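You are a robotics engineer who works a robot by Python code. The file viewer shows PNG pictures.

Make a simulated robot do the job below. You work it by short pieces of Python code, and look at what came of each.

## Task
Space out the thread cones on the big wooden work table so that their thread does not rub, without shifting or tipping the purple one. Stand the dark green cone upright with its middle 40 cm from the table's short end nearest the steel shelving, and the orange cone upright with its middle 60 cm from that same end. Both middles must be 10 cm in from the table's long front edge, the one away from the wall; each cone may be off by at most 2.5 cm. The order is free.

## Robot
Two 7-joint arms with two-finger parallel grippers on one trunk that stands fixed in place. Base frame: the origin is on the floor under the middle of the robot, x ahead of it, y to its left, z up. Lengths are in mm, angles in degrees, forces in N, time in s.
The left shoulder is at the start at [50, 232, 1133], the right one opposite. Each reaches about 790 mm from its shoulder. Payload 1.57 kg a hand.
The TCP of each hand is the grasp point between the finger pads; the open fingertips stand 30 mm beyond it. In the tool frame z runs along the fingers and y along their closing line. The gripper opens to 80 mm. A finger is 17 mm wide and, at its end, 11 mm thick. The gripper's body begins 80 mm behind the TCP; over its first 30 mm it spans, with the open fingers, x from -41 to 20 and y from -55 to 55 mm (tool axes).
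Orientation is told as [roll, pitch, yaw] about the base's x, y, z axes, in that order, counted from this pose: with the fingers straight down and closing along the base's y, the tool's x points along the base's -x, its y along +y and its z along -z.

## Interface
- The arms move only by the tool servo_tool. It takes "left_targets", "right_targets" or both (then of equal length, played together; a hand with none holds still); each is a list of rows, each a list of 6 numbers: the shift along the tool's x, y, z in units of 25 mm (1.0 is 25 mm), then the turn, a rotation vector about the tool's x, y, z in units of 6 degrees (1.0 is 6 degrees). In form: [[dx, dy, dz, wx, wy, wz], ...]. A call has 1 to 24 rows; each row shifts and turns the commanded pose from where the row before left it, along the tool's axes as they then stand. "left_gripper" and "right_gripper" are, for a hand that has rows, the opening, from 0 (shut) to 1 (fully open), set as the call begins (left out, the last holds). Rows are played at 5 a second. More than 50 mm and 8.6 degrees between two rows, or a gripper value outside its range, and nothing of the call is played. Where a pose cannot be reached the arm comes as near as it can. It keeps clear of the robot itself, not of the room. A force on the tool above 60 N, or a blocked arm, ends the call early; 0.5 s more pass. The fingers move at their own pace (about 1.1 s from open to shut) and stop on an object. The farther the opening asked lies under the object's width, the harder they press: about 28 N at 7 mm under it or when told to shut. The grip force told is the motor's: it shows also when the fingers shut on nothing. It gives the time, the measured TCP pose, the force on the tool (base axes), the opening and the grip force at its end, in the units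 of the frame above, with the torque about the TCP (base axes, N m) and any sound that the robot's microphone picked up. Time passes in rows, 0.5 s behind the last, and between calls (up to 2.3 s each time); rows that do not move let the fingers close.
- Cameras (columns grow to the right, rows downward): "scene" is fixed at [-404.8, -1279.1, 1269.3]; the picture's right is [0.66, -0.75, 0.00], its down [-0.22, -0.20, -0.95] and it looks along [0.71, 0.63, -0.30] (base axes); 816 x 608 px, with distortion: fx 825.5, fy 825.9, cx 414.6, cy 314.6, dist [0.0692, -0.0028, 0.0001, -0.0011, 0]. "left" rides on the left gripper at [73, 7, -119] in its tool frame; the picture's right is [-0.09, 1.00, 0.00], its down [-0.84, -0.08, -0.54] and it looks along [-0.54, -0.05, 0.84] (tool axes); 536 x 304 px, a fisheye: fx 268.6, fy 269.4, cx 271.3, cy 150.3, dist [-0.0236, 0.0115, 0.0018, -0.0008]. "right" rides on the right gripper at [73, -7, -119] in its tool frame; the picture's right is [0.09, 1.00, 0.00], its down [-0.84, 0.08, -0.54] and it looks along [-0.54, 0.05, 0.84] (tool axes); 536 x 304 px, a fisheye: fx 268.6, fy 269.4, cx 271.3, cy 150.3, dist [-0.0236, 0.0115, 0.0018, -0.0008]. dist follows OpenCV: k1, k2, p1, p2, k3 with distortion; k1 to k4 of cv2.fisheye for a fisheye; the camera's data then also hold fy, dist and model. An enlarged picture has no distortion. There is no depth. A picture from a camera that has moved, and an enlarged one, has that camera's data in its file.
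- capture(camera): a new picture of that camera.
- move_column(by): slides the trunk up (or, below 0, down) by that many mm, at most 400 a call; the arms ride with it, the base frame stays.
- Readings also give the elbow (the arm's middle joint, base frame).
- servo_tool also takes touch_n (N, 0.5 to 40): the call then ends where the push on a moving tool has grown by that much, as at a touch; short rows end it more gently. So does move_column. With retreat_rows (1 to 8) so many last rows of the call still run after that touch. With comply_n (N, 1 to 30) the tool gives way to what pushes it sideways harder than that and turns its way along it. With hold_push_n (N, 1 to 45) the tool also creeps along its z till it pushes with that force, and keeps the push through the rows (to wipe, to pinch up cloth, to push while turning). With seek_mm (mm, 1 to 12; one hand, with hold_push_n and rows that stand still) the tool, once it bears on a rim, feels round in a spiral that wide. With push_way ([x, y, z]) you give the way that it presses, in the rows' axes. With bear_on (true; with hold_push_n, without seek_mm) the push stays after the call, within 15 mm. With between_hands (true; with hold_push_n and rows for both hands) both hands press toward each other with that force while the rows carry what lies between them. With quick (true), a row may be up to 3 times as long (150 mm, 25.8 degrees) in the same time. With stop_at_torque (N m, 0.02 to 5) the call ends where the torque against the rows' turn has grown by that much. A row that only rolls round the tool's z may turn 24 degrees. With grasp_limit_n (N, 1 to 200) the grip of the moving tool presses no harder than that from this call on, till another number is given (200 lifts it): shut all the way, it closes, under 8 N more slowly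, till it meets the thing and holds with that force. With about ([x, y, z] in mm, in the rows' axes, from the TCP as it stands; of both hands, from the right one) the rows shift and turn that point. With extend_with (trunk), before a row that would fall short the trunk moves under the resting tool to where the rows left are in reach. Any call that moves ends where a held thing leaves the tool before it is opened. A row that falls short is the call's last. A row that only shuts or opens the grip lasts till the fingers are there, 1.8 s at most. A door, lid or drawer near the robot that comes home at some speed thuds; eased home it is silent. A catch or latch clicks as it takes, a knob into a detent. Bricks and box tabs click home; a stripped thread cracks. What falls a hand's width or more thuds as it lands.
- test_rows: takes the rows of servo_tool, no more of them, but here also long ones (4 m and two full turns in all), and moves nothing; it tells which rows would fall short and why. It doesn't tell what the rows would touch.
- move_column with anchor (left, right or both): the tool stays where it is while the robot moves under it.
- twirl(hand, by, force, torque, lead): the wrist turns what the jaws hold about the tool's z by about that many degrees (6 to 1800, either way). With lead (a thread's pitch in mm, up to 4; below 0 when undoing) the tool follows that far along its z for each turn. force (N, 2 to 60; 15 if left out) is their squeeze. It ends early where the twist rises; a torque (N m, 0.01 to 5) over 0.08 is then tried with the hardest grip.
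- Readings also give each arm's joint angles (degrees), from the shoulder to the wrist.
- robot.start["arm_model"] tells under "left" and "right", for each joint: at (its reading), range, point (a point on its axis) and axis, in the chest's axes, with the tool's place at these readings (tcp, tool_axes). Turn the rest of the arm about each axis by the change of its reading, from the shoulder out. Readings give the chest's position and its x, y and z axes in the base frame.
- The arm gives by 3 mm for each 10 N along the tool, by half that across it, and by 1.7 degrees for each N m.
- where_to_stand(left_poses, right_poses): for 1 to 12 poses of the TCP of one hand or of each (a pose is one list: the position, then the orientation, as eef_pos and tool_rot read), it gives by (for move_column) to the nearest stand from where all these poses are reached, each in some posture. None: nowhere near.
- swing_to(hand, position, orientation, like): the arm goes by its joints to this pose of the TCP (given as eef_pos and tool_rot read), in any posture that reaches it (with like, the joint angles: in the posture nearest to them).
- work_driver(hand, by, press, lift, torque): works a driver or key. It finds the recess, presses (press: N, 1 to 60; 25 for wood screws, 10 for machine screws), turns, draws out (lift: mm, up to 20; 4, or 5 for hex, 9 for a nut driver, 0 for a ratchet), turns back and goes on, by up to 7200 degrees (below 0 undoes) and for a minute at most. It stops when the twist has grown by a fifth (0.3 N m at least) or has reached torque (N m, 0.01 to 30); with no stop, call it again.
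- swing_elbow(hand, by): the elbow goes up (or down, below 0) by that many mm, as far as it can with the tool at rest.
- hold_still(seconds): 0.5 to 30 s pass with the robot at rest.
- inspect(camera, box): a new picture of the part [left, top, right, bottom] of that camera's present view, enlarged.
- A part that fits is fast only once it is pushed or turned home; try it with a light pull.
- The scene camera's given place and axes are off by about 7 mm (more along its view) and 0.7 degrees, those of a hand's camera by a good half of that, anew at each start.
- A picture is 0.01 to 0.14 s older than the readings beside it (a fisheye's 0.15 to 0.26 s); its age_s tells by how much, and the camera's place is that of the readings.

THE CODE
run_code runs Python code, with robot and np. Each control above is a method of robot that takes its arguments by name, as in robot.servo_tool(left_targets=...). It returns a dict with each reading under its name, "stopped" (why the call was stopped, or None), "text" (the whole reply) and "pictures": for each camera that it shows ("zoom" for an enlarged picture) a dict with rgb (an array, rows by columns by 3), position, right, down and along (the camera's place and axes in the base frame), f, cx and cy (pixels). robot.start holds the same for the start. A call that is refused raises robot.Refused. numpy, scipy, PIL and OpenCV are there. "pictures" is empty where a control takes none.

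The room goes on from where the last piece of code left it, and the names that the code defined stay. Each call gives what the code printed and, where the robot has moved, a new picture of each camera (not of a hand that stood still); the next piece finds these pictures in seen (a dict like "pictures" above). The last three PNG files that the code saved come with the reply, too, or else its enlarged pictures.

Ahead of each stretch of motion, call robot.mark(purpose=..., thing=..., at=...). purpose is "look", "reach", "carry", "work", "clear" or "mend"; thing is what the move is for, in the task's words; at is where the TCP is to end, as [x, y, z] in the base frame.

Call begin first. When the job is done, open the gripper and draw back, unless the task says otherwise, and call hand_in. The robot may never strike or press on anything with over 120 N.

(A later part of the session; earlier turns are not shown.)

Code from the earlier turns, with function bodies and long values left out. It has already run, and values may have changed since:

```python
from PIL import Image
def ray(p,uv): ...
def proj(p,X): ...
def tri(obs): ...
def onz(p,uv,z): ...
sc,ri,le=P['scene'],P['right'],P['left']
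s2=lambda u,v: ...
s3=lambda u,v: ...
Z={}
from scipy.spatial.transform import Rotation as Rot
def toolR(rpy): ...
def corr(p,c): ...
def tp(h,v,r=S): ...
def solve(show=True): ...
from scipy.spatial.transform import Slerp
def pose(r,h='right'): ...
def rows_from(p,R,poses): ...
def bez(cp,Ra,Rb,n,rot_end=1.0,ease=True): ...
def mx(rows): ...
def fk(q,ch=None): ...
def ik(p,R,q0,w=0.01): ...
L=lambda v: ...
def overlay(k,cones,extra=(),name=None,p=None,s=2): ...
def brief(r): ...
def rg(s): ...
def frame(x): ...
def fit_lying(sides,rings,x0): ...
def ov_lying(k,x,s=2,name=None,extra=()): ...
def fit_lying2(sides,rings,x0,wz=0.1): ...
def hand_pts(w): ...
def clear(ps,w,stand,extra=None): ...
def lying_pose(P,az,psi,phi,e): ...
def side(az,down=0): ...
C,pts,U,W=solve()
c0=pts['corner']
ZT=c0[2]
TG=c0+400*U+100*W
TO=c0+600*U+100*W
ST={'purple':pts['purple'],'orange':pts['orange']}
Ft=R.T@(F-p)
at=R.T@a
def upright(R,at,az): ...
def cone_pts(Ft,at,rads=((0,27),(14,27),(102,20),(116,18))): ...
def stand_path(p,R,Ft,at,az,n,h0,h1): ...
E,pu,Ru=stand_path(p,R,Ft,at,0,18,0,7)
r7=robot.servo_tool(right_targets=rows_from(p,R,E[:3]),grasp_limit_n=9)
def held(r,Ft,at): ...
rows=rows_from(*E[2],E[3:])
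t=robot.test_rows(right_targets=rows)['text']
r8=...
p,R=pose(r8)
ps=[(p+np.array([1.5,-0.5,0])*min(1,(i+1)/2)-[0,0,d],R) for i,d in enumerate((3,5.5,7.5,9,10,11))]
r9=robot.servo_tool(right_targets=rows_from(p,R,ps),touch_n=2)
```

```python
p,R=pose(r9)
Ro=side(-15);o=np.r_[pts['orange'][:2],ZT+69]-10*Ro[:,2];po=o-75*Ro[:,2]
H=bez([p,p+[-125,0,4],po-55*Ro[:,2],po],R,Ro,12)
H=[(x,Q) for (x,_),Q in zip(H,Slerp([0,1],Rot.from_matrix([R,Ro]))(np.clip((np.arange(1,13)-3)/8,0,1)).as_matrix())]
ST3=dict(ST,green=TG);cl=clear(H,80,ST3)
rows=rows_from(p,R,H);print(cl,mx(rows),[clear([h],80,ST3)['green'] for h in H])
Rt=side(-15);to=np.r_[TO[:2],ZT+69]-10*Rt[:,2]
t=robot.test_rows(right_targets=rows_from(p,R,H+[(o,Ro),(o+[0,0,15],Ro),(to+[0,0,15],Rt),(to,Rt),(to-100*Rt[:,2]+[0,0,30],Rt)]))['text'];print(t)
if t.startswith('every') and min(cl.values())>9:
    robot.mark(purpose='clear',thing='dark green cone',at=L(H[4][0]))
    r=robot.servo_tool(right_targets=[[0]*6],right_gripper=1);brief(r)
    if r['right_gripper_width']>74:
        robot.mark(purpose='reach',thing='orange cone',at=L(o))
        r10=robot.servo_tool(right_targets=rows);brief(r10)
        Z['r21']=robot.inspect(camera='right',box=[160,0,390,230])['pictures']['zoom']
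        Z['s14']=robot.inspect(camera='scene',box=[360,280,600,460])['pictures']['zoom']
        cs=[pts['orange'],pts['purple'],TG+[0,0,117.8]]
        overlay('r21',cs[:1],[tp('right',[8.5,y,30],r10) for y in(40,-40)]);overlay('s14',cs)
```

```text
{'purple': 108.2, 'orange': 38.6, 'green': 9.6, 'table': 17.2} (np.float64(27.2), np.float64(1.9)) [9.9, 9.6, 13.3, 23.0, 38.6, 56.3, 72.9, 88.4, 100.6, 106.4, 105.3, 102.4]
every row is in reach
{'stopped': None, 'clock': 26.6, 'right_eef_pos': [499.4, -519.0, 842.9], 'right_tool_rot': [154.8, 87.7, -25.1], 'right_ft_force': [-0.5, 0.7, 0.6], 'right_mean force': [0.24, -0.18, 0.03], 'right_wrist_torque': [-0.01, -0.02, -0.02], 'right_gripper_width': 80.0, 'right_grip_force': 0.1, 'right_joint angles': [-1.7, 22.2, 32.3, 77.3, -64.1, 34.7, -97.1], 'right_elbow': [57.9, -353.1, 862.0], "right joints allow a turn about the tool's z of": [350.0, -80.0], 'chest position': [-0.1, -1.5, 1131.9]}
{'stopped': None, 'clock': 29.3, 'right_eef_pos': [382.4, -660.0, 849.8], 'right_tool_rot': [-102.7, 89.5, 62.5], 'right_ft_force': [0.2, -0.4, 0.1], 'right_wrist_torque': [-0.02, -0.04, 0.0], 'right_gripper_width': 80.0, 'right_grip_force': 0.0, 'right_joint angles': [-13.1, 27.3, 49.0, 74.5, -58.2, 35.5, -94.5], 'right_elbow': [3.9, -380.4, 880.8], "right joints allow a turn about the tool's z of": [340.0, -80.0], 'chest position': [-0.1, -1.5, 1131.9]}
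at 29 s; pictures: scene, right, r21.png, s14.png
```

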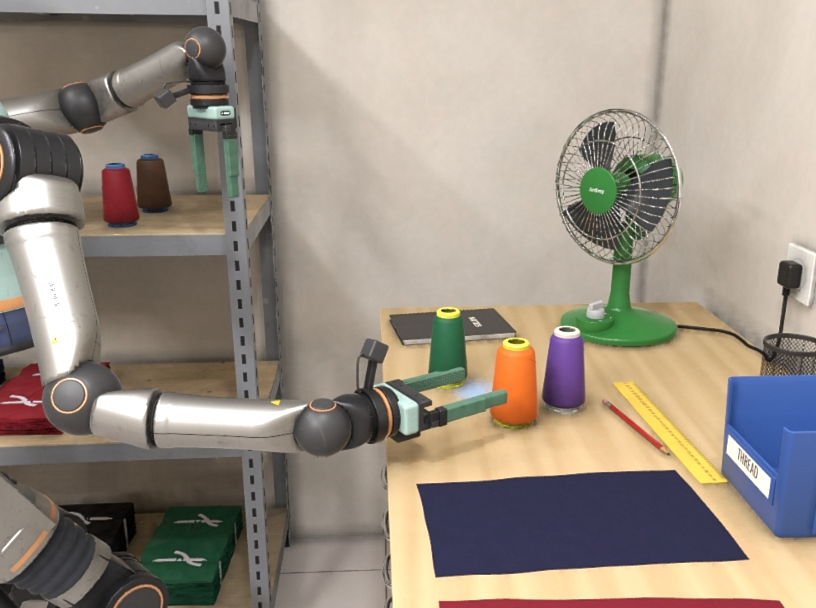

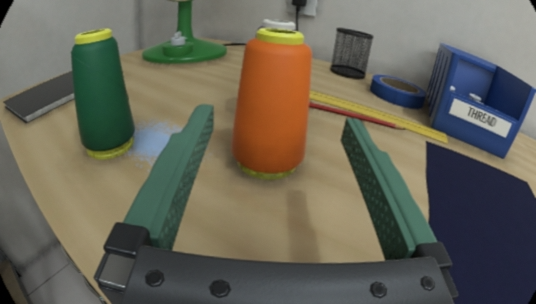

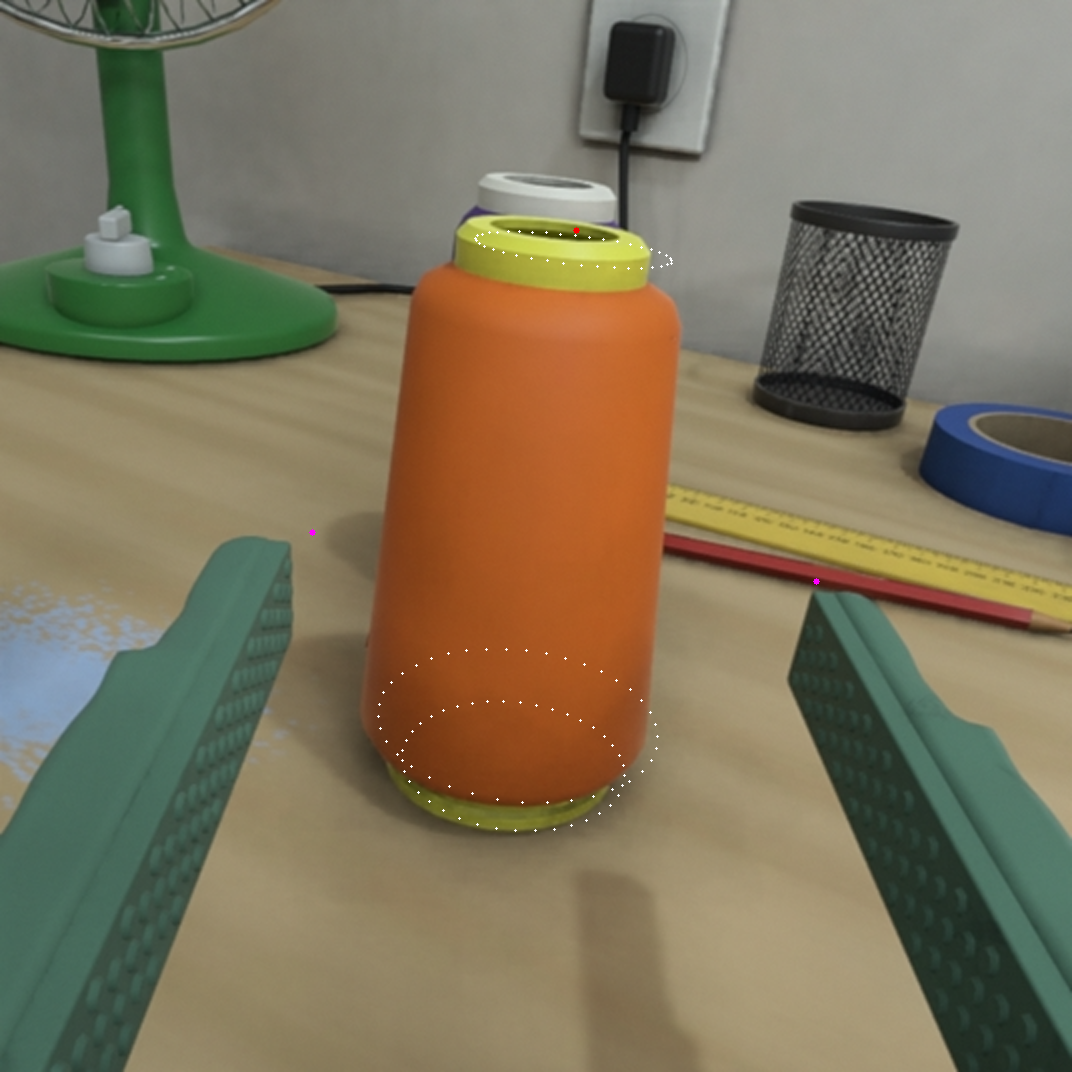

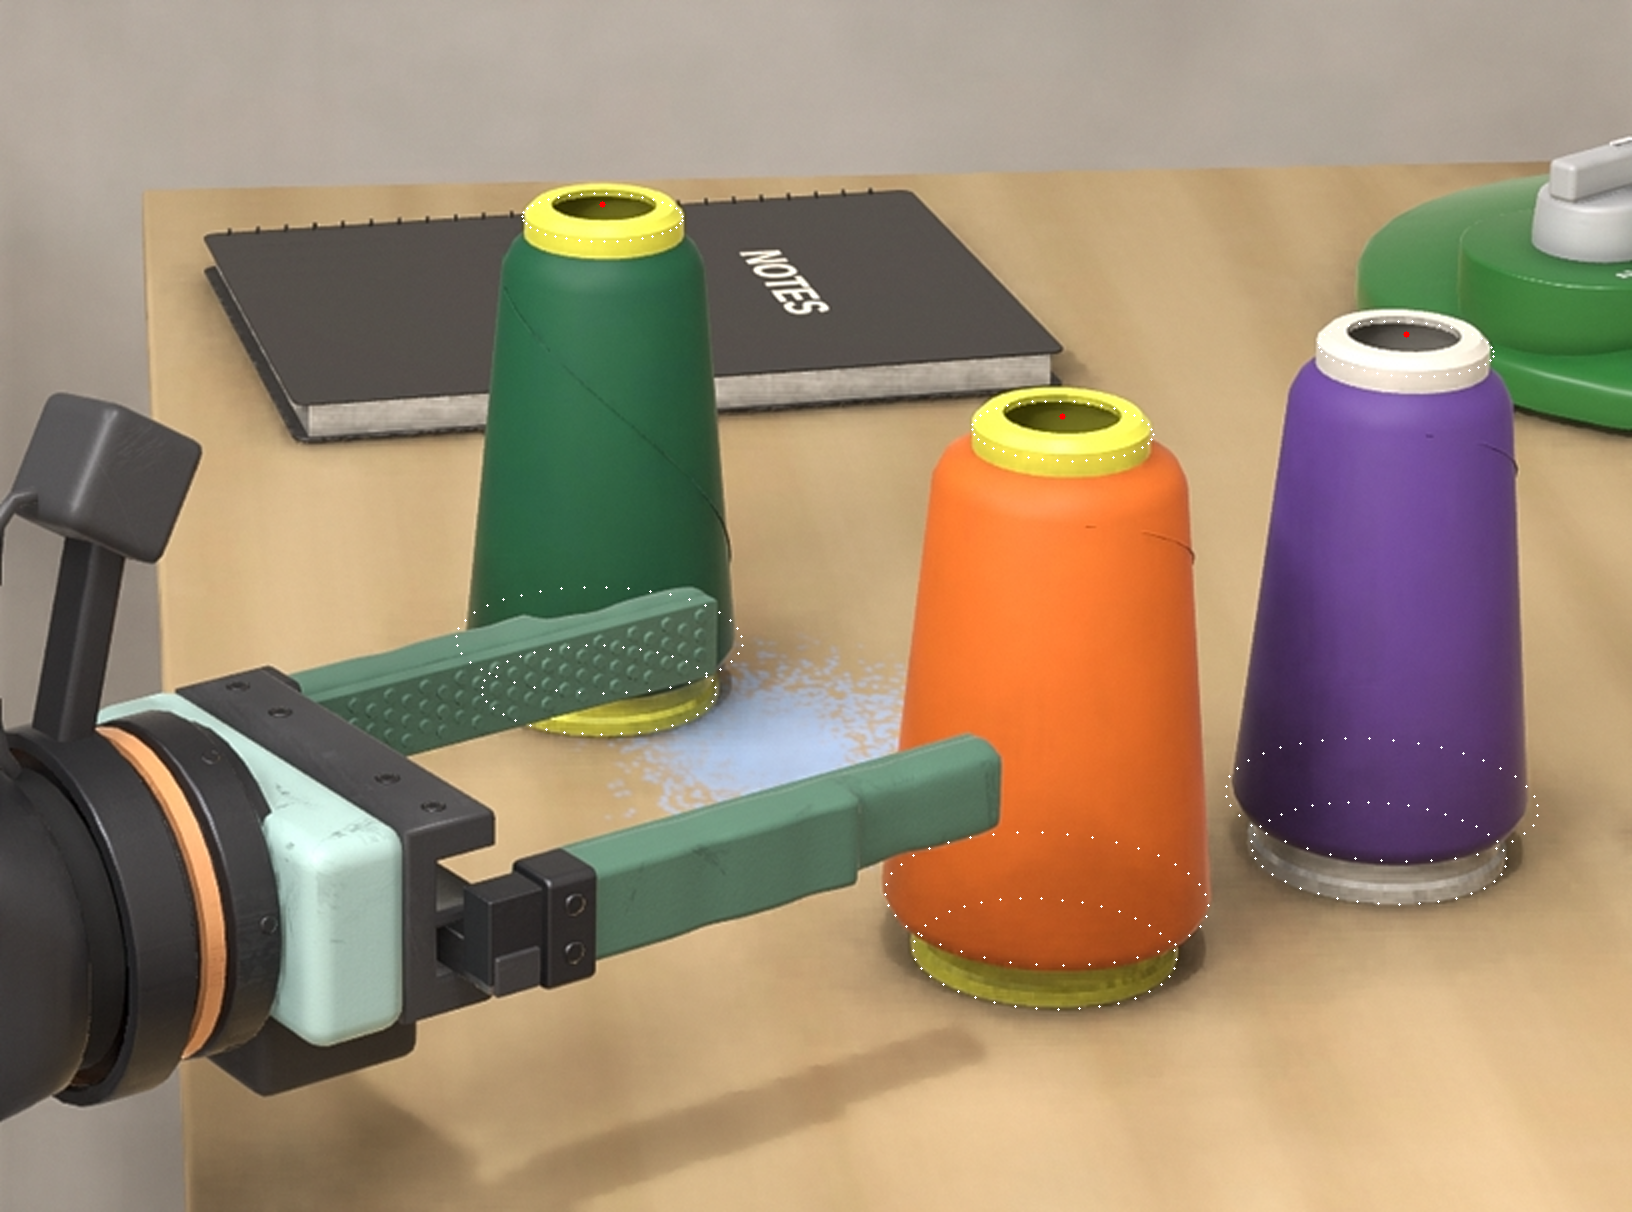

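```python
p,R=pose(r10)
o2=o-1.8*Ro[:,1]
ps=bez([p,o2-40*Ro[:,2],o2],R,Ro,6);rows=rows_from(p,R,ps);print(clear(ps,80,ST3),mx(rows))
robot.mark(purpose='reach',thing='orange cone',at=L(o2))
r=robot.servo_tool(right_targets=rows);brief(r)
if r['stopped'] is None:
    r11=robot.servo_tool(right_targets=[[0]*6],right_gripper=0.5,grasp_limit_n=7.5);brief(r11)
Z['r22']=robot.inspect(camera='right',box=[160,0,390,260])['pictures']['zoom']
Z['s15']=robot.inspect(camera='scene',box=[360,280,600,460])['pictures']['zoom']
overlay('r22',cs[:1]);overlay('s15',cs)
```

```text
{'purple': 52.3, 'orange': 8.8, 'green': 81.1, 'table': 27.5} (np.float64(16.9), np.float64(0.1))
{'stopped': None, 'clock': 31.0, 'right_eef_pos': [454.2, -675.3, 849.6], 'right_tool_rot': [-50.1, 89.9, 115.0], 'right_ft_force': [0.5, 0.0, 0.0], 'right_wrist_torque': [0.0, 0.04, 0.05], 'right_gripper_width': 80.0, 'right_grip_force': 0.0, 'right_joint angles': [1.7, 32.8, 41.4, 60.2, -59.9, 34.4, -98.7], 'right_elbow': [69.7, -401.0, 894.2], "right joints allow a turn about the tool's z of": [340.0, -70.0], 'chest position': [-0.1, -1.5, 1131.9]}
{'stopped': None, 'clock': 33.1, 'right_eef_pos': [454.3, -675.6, 850.1], 'right_tool_rot': [-44.1, 89.9, 120.5], 'right_ft_force': [0.0, 0.4, 0.9], 'right_mean force': [-0.15, -0.22, 0.05], 'right_wrist_torque': [-0.01, -0.01, 0.03], 'right_gripper_width': 53.1, 'right_grip_force': 7.4, 'right_joint angles': [1.6, 32.6, 41.3, 60.7, -60.1, 33.7, -98.5], 'right_elbow': [73.5, -403.3, 891.5], "right joints allow a turn about the tool's z of": [340.0, -70.0], 'chest position': [-0.1, -1.5, 1131.9]}
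at 33 s; pictures: scene, right, r22.png, s15.png
```

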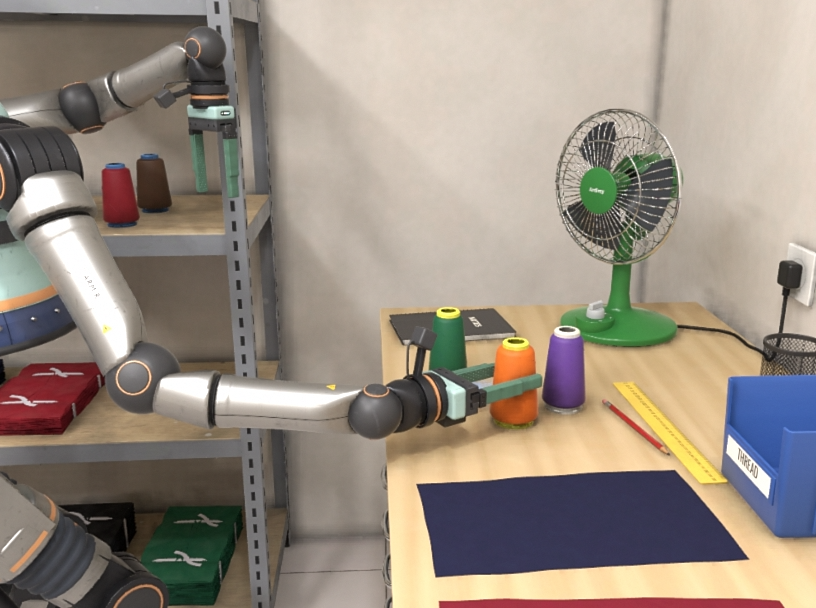

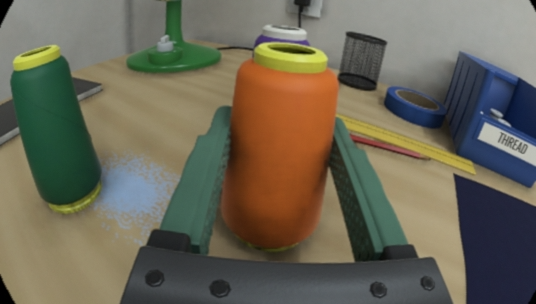

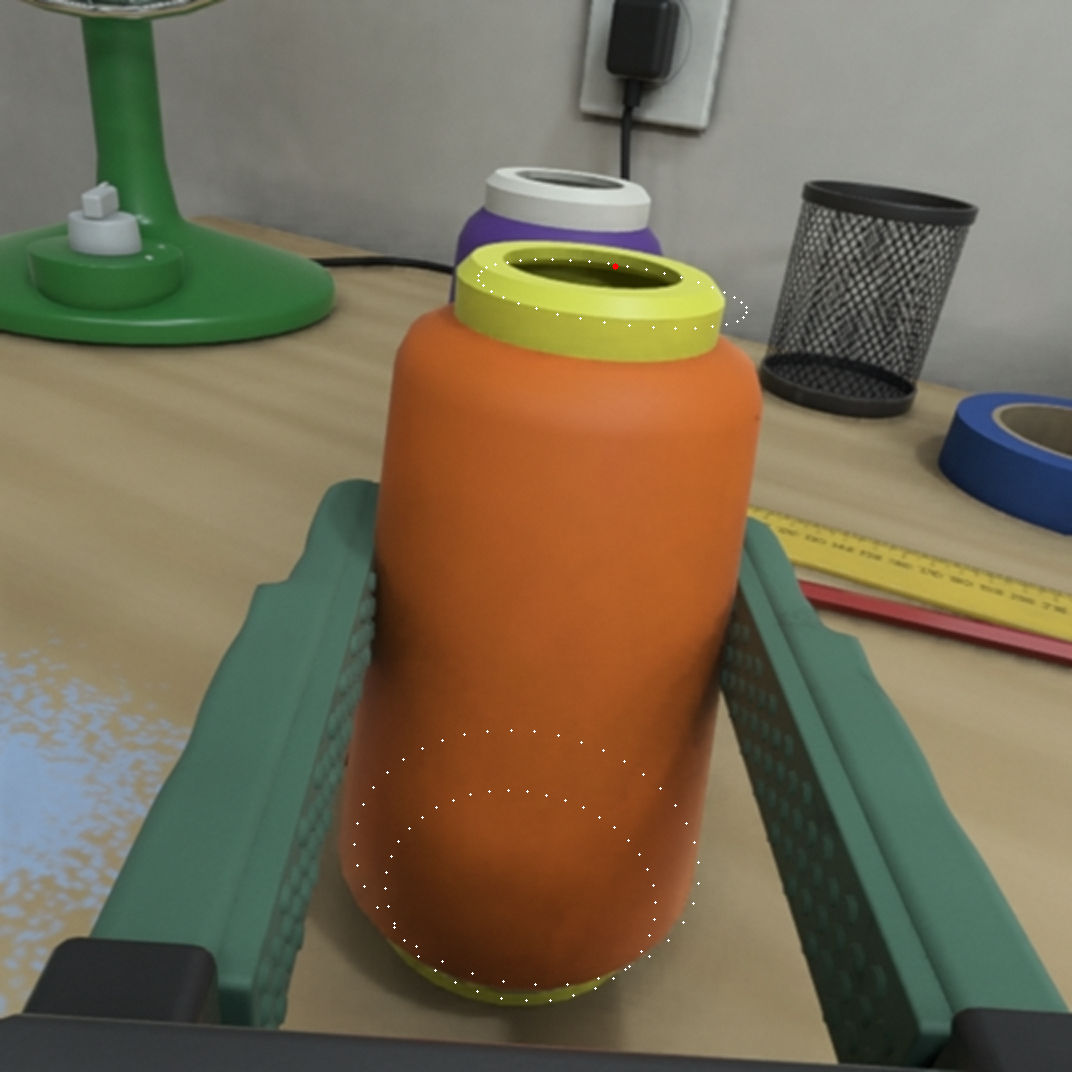

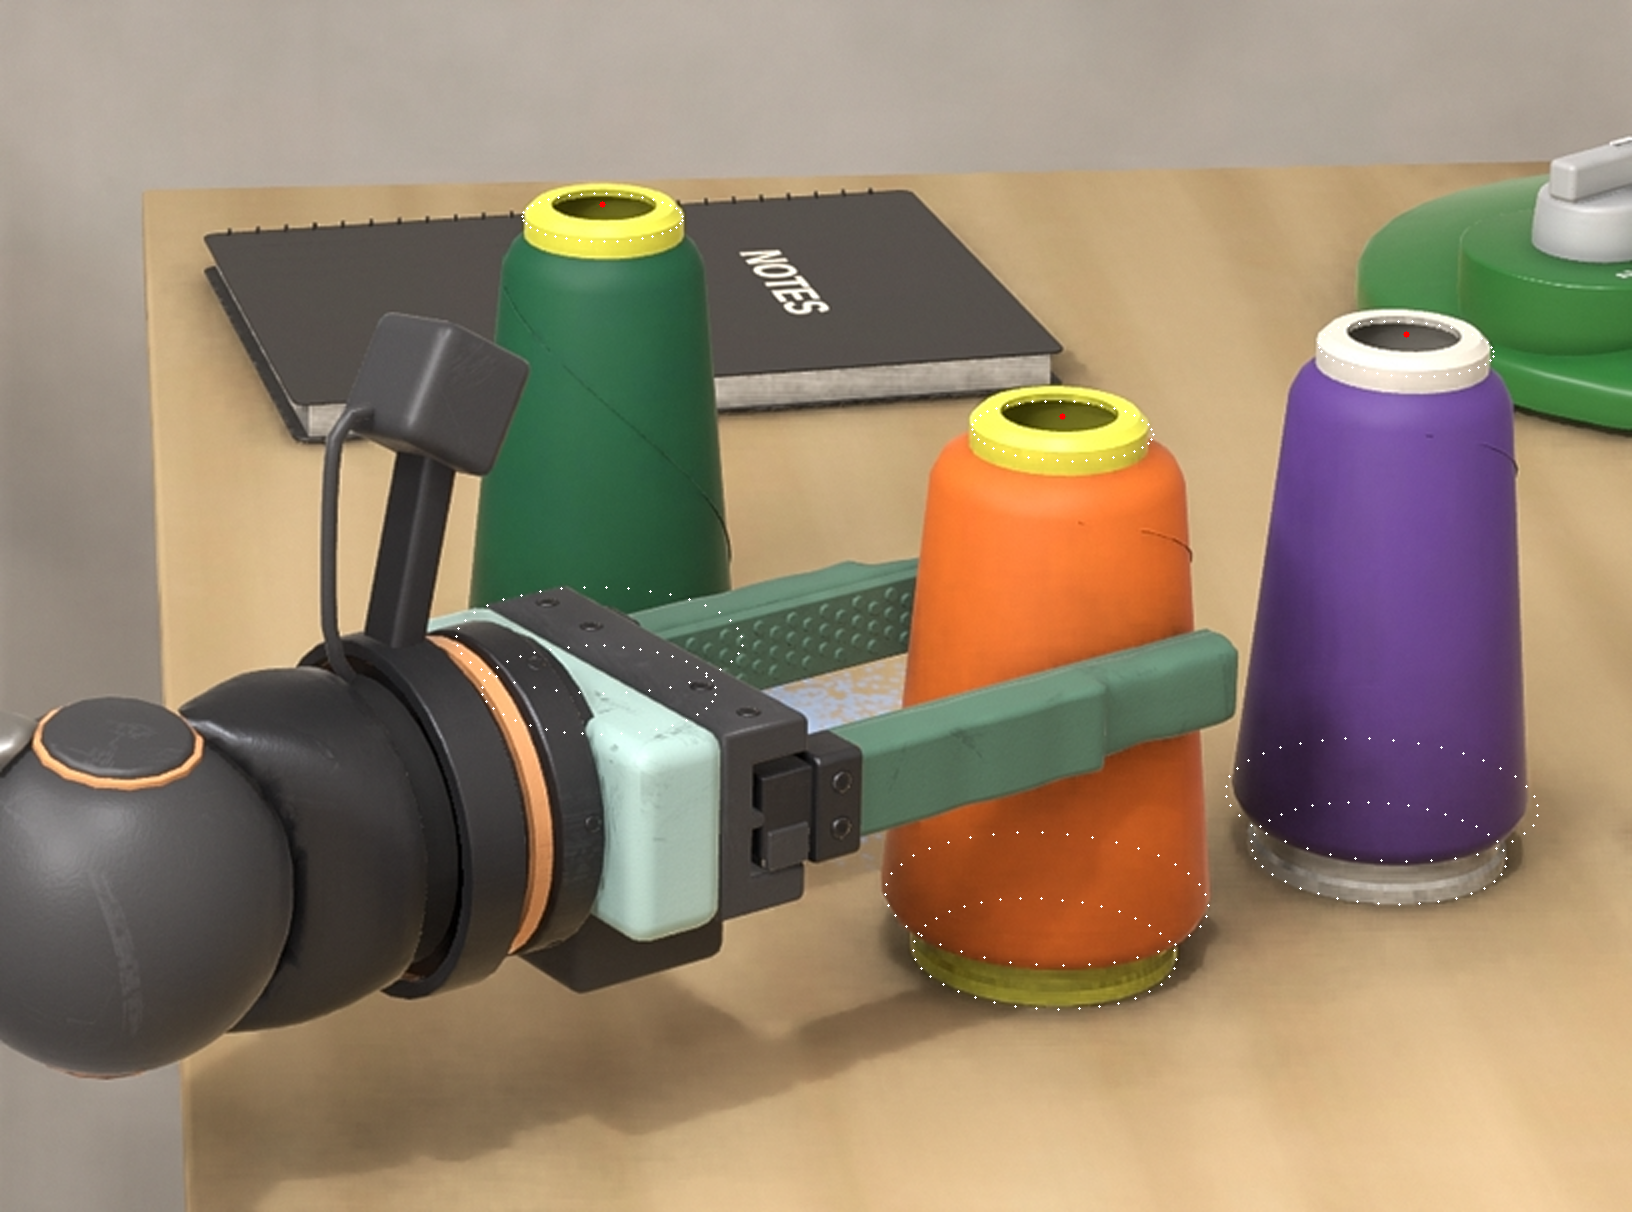

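```python
p,R=pose(r11)
d=np.r_[(TO-pts['orange'])[:2],0];to=p+d
ps=bez([p,p+[-3,1,28],to+[0,0,30],to+[0,0,4]],R,R,9)
rows=rows_from(p,R,ps);print(mx(rows),to)
robot.mark(purpose='carry',thing='orange cone',at=L(to))
r=robot.servo_tool(right_targets=rows);brief(r)
if r['stopped'] is None and r['right_gripper_width']>50:
    p1,R1=pose(r);h=p1[2]-to[2]
    ps=[(p1-[0,0,x],R1) for x in (h/2,h,h+1,h+2,h+3)]
    r12=robot.servo_tool(right_targets=rows_from(p1,R1,ps),touch_n=2);brief(r12)
cs=[TO+[0,0,117.8],pts['purple'],TG+[0,0,117.8]]
Z['s16']=robot.inspect(camera='scene',box=[360,280,600,470])['pictures']['zoom'];overlay('s16',cs)
```

```text
(np.float64(17.1), np.float64(0.0)) [ 362.00641229 -656.38164724  850.1       ]
{'stopped': None, 'clock': 35.4, 'right_eef_pos': [362.9, -657.0, 853.0], 'right_tool_rot': [-41.1, 89.8, 123.5], 'right_ft_force': [-0.9, 0.3, -1.5], 'right_wrist_torque': [0.01, 0.0, -0.01], 'right_gripper_width': 53.2, 'right_grip_force': 7.7, 'right_joint angles': [-16.8, 26.1, 50.7, 78.0, -57.6, 35.2, -93.6], 'right_elbow': [-12.4, -376.3, 881.9], "right joints allow a turn about the tool's z of": [340.0, -80.0], 'chest position': [-0.1, -1.6, 1132.0]}
{'stopped': "stopped in row 5 (right hand): the force on the tool changed by as much as was asked; the commanded pose now lies on the row's line, as far along as the tool got", 'clock': 37.1, 'right_eef_pos': [363.7, -657.6, 850.5], 'right_tool_rot': [-53.5, 89.9, 111.2], 'right_ft_force': [-0.7, -0.8, 0.8], 'right_wrist_torque': [0.01, 0.0, -0.01], 'right_gripper_width': 53.2, 'right_grip_force': 7.3, 'right_joint angles': [-16.3, 25.8, 50.8, 77.2, -57.4, 35.8, -94.5], 'right_elbow': [-11.2, -375.0, 883.5], "right joints allow a turn about the tool's z of": [340.0, -80.0], 'chest position': [-0.1, -1.5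, 1131.9]}
at 37 s; pictures: scene, right, s16.png
```

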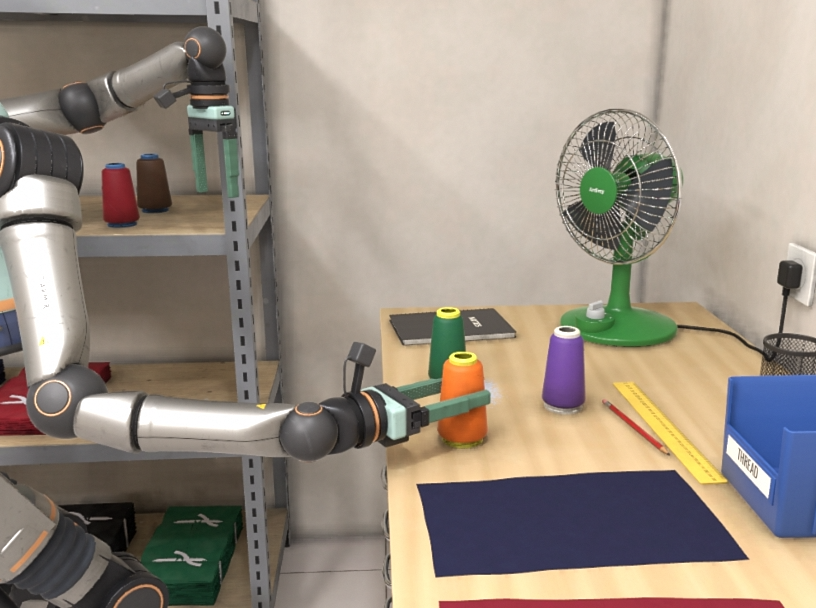

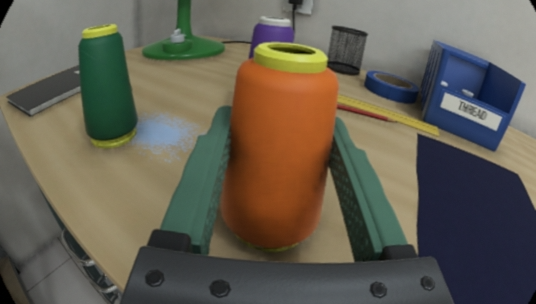

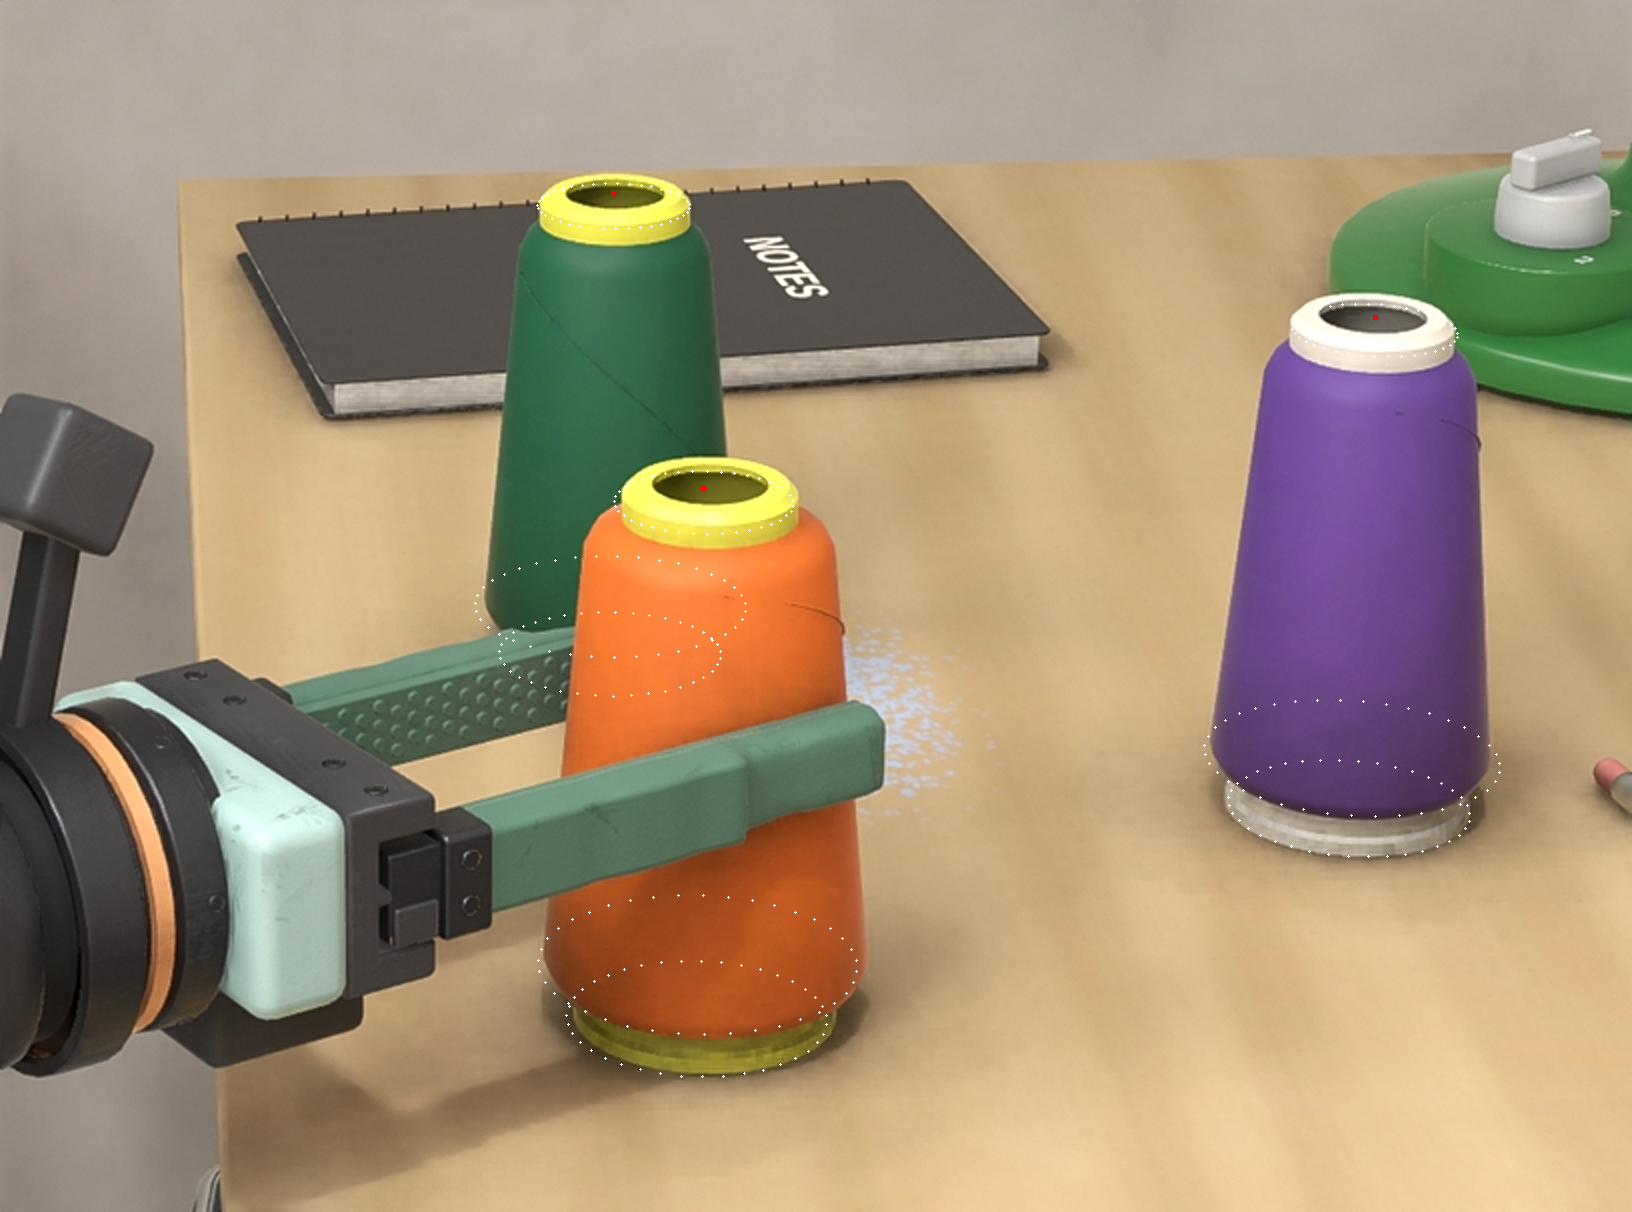

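```python
p,R=pose(r12)
end=p-125*R[:,2]+[0,0,55]
ps=bez([p,p-70*R[:,2]+[0,0,8],end],R,R,8);rows=rows_from(p,R,ps)
t=robot.test_rows(right_targets=rows)['text'];print(t,mx(rows),clear(ps,80,{'orange':TO,'green':TG}))
if t.startswith('every'):
    robot.mark(purpose='clear',thing='orange cone',at=L(end))
    r=robot.servo_tool(right_targets=[[0]*6],right_gripper=1)
    if r['right_gripper_width']>74:
        r13=robot.servo_tool(right_targets=rows);brief(r13)
Z['s17']=robot.inspect(camera='scene',box=[360,280,600,470])['pictures']['zoom'];overlay('s17',cs)
Z['r23']=robot.capture(camera='right')['pictures']['right']
overlay('r23',cs,[c0+u*U for u in range(0,800,100)]+[c0+w*W for w in range(100,600,100)],s=3)
z=robot.inspect(camera='scene',box=[440,280,640,440])['pictures']['zoom']
s_=robot.capture(camera='scene')['pictures']['scene']
df=lambda a,b:(np.abs(a.astype(int)-b.astype(int)).clip(0,85)*3).astype(np.uint8)
Image.fromarray(np.hstack([df(z['rgb'],Z['s1']['rgb']),df(s_['rgb'],sc['rgb'])[:606]])).save('diff2.png')
```

```text
every row is in reach (np.float64(23.8), np.float64(0.0)) {'orange': 9.5, 'green': 119.7, 'table': 30.0}
{'stopped': None, 'clock': 40.0, 'right_eef_pos': [240.8, -619.7, 904.4], 'right_tool_rot': [-44.9, 89.8, 119.8], 'right_ft_force': [-0.7, 0.4, 0.5], 'right_wrist_torque': [-0.01, -0.06, -0.03], 'right_gripper_width': 80.1, 'right_grip_force': 0.1, 'right_joint angles': [-38.2, 15.1, 64.2, 99.7, -53.1, 39.1, -85.7], 'right_elbow': [-115.5, -325.7, 906.0], "right joints allow a turn about the tool's z of": [310.0, -90.0], 'chest position': [-0.1, -1.5, 1131.9]}
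at 40 s; pictures: scene, right, s17.png, r23.png, diff2.png
```

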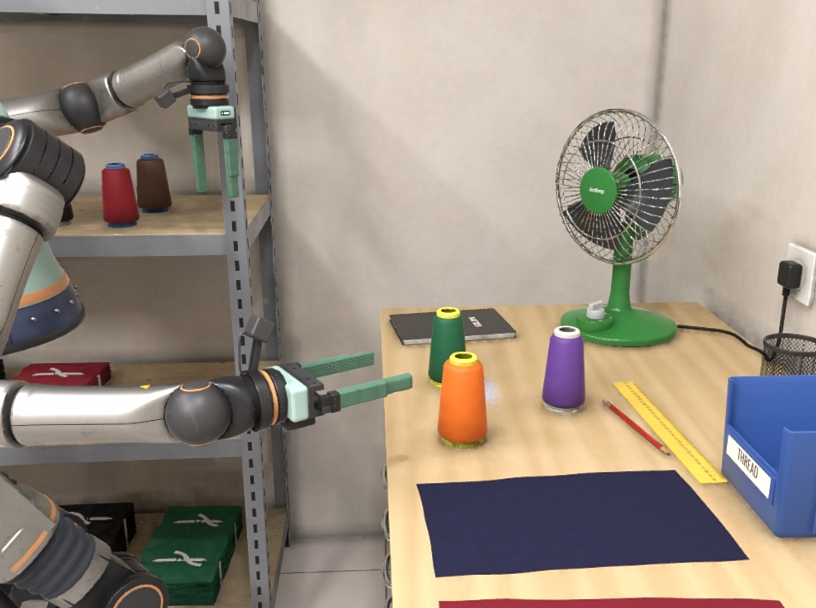

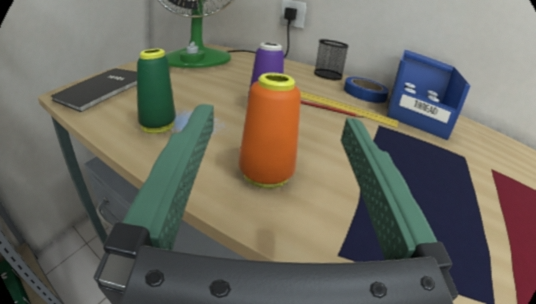

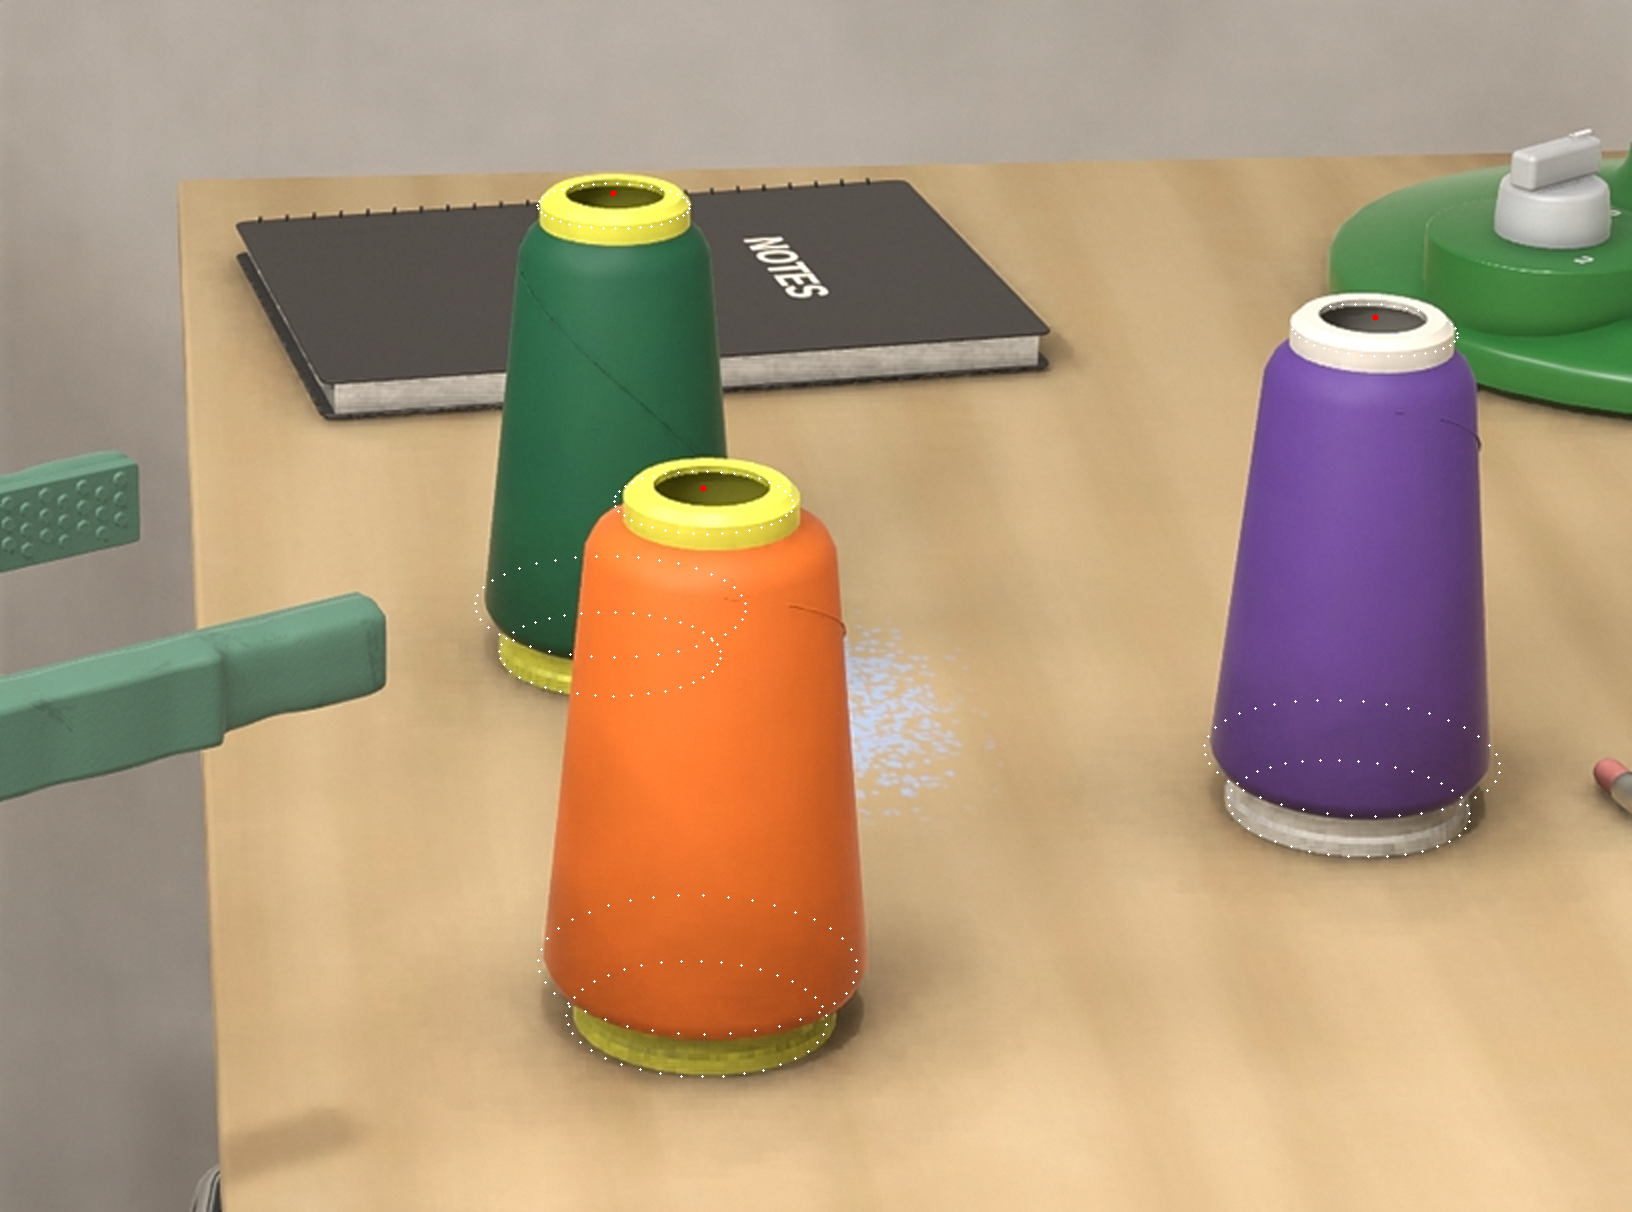

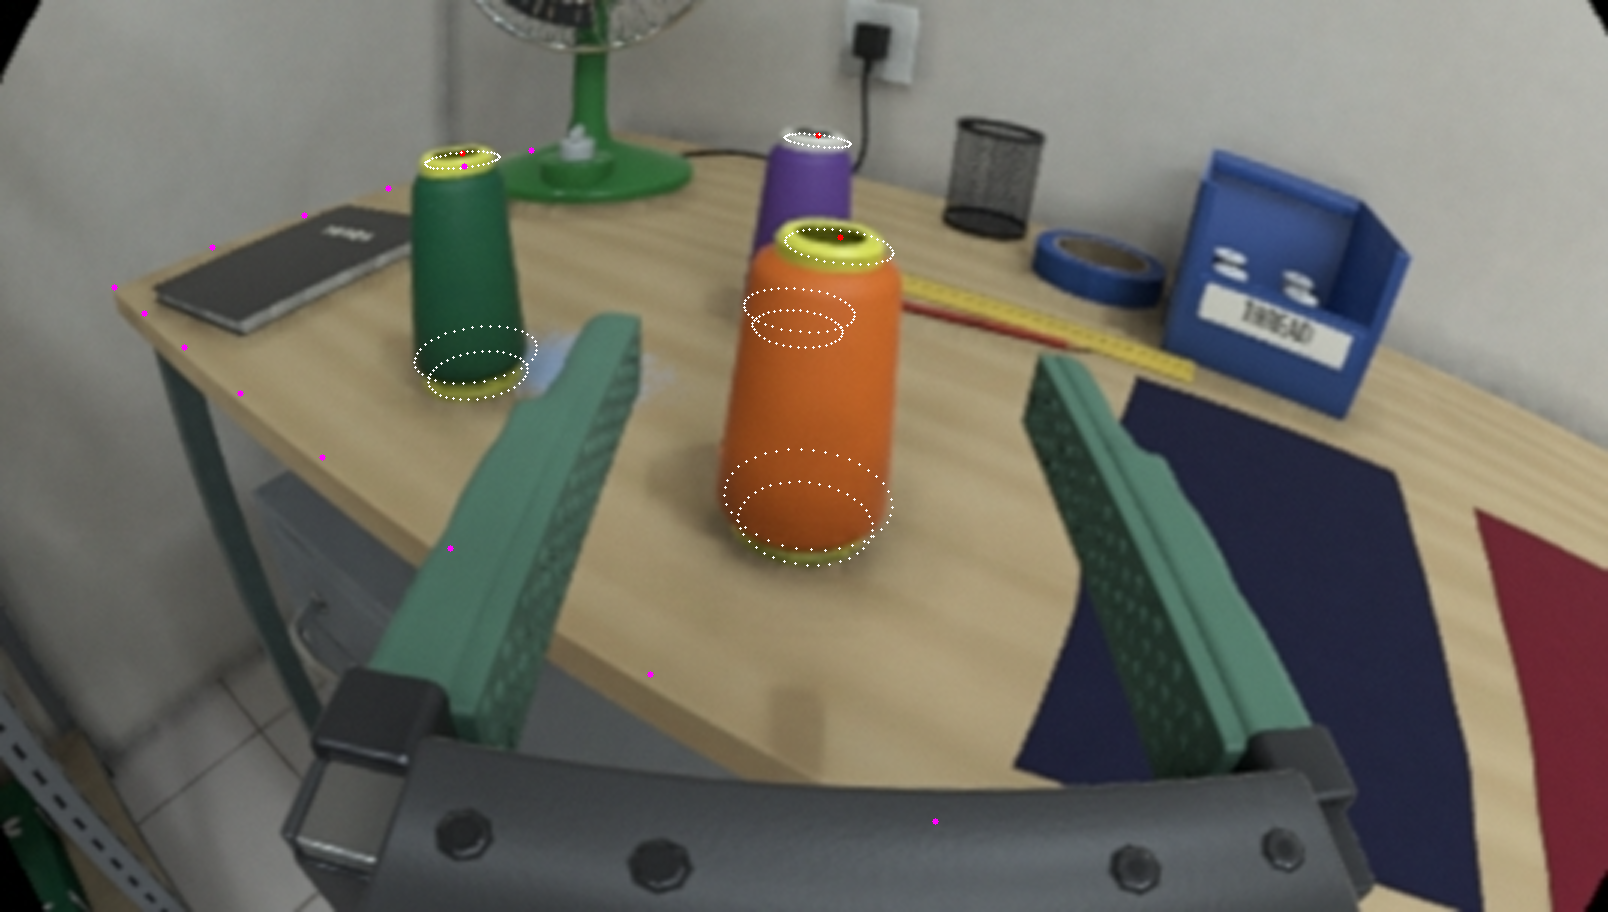

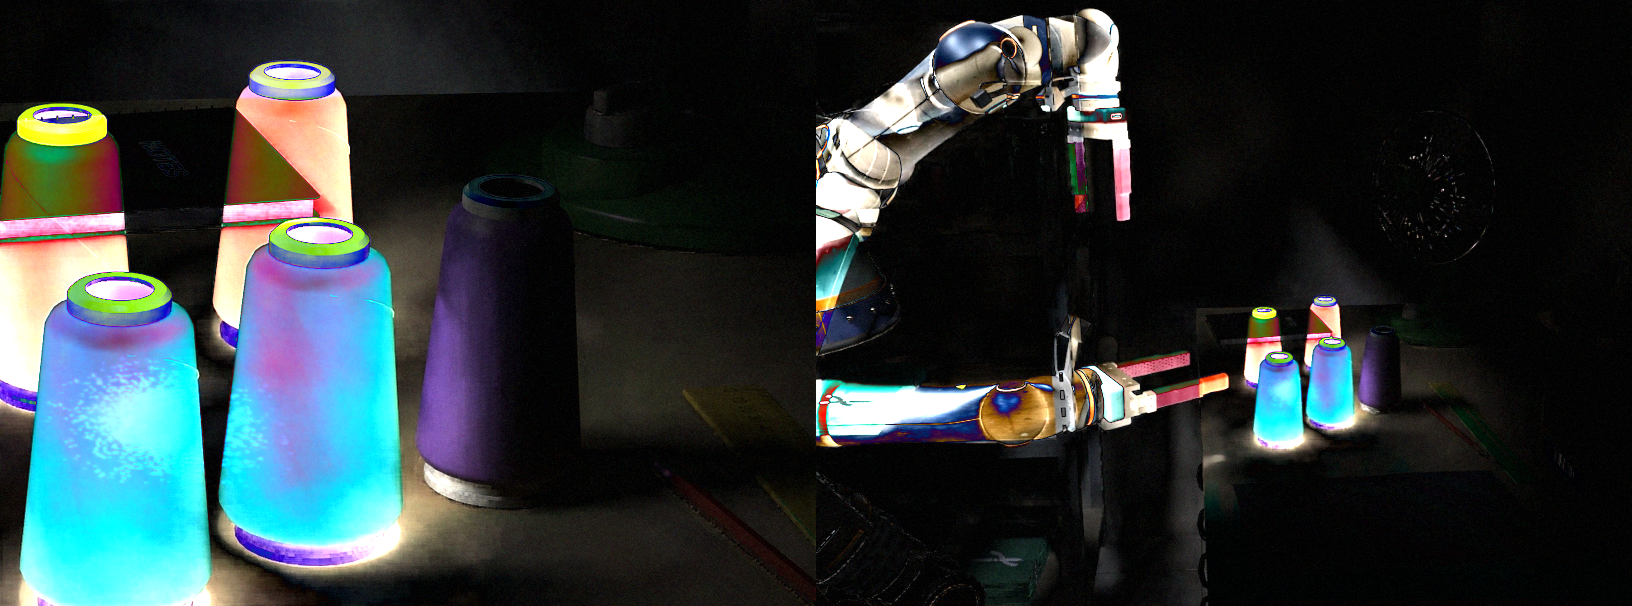

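```python
for nm,a_,b_ in(('green',(615,194),(459,153)),('orange',(712,487),(832,233))):
    X,res=tri([(corr(Z['s17'],C['s']),s2(*a_)),(corr(Z['r23'],C['r']),s3(*b_))])
    print(nm,'from end',round((X-c0)@U,1),'from front',round((X-c0)@W,1),'top',round(X[2]-ZT,1),res)
```

```text
green from end 397.2 from front 100.6 top 117.1 [0.4 0.4]
orange from end 595.9 from front 102.2 top 116.9 [0.6 0.6]
at 40 s; pictures: none, as the robot has not moved
```

Request:
hand_in()

```text
Handed in.
```

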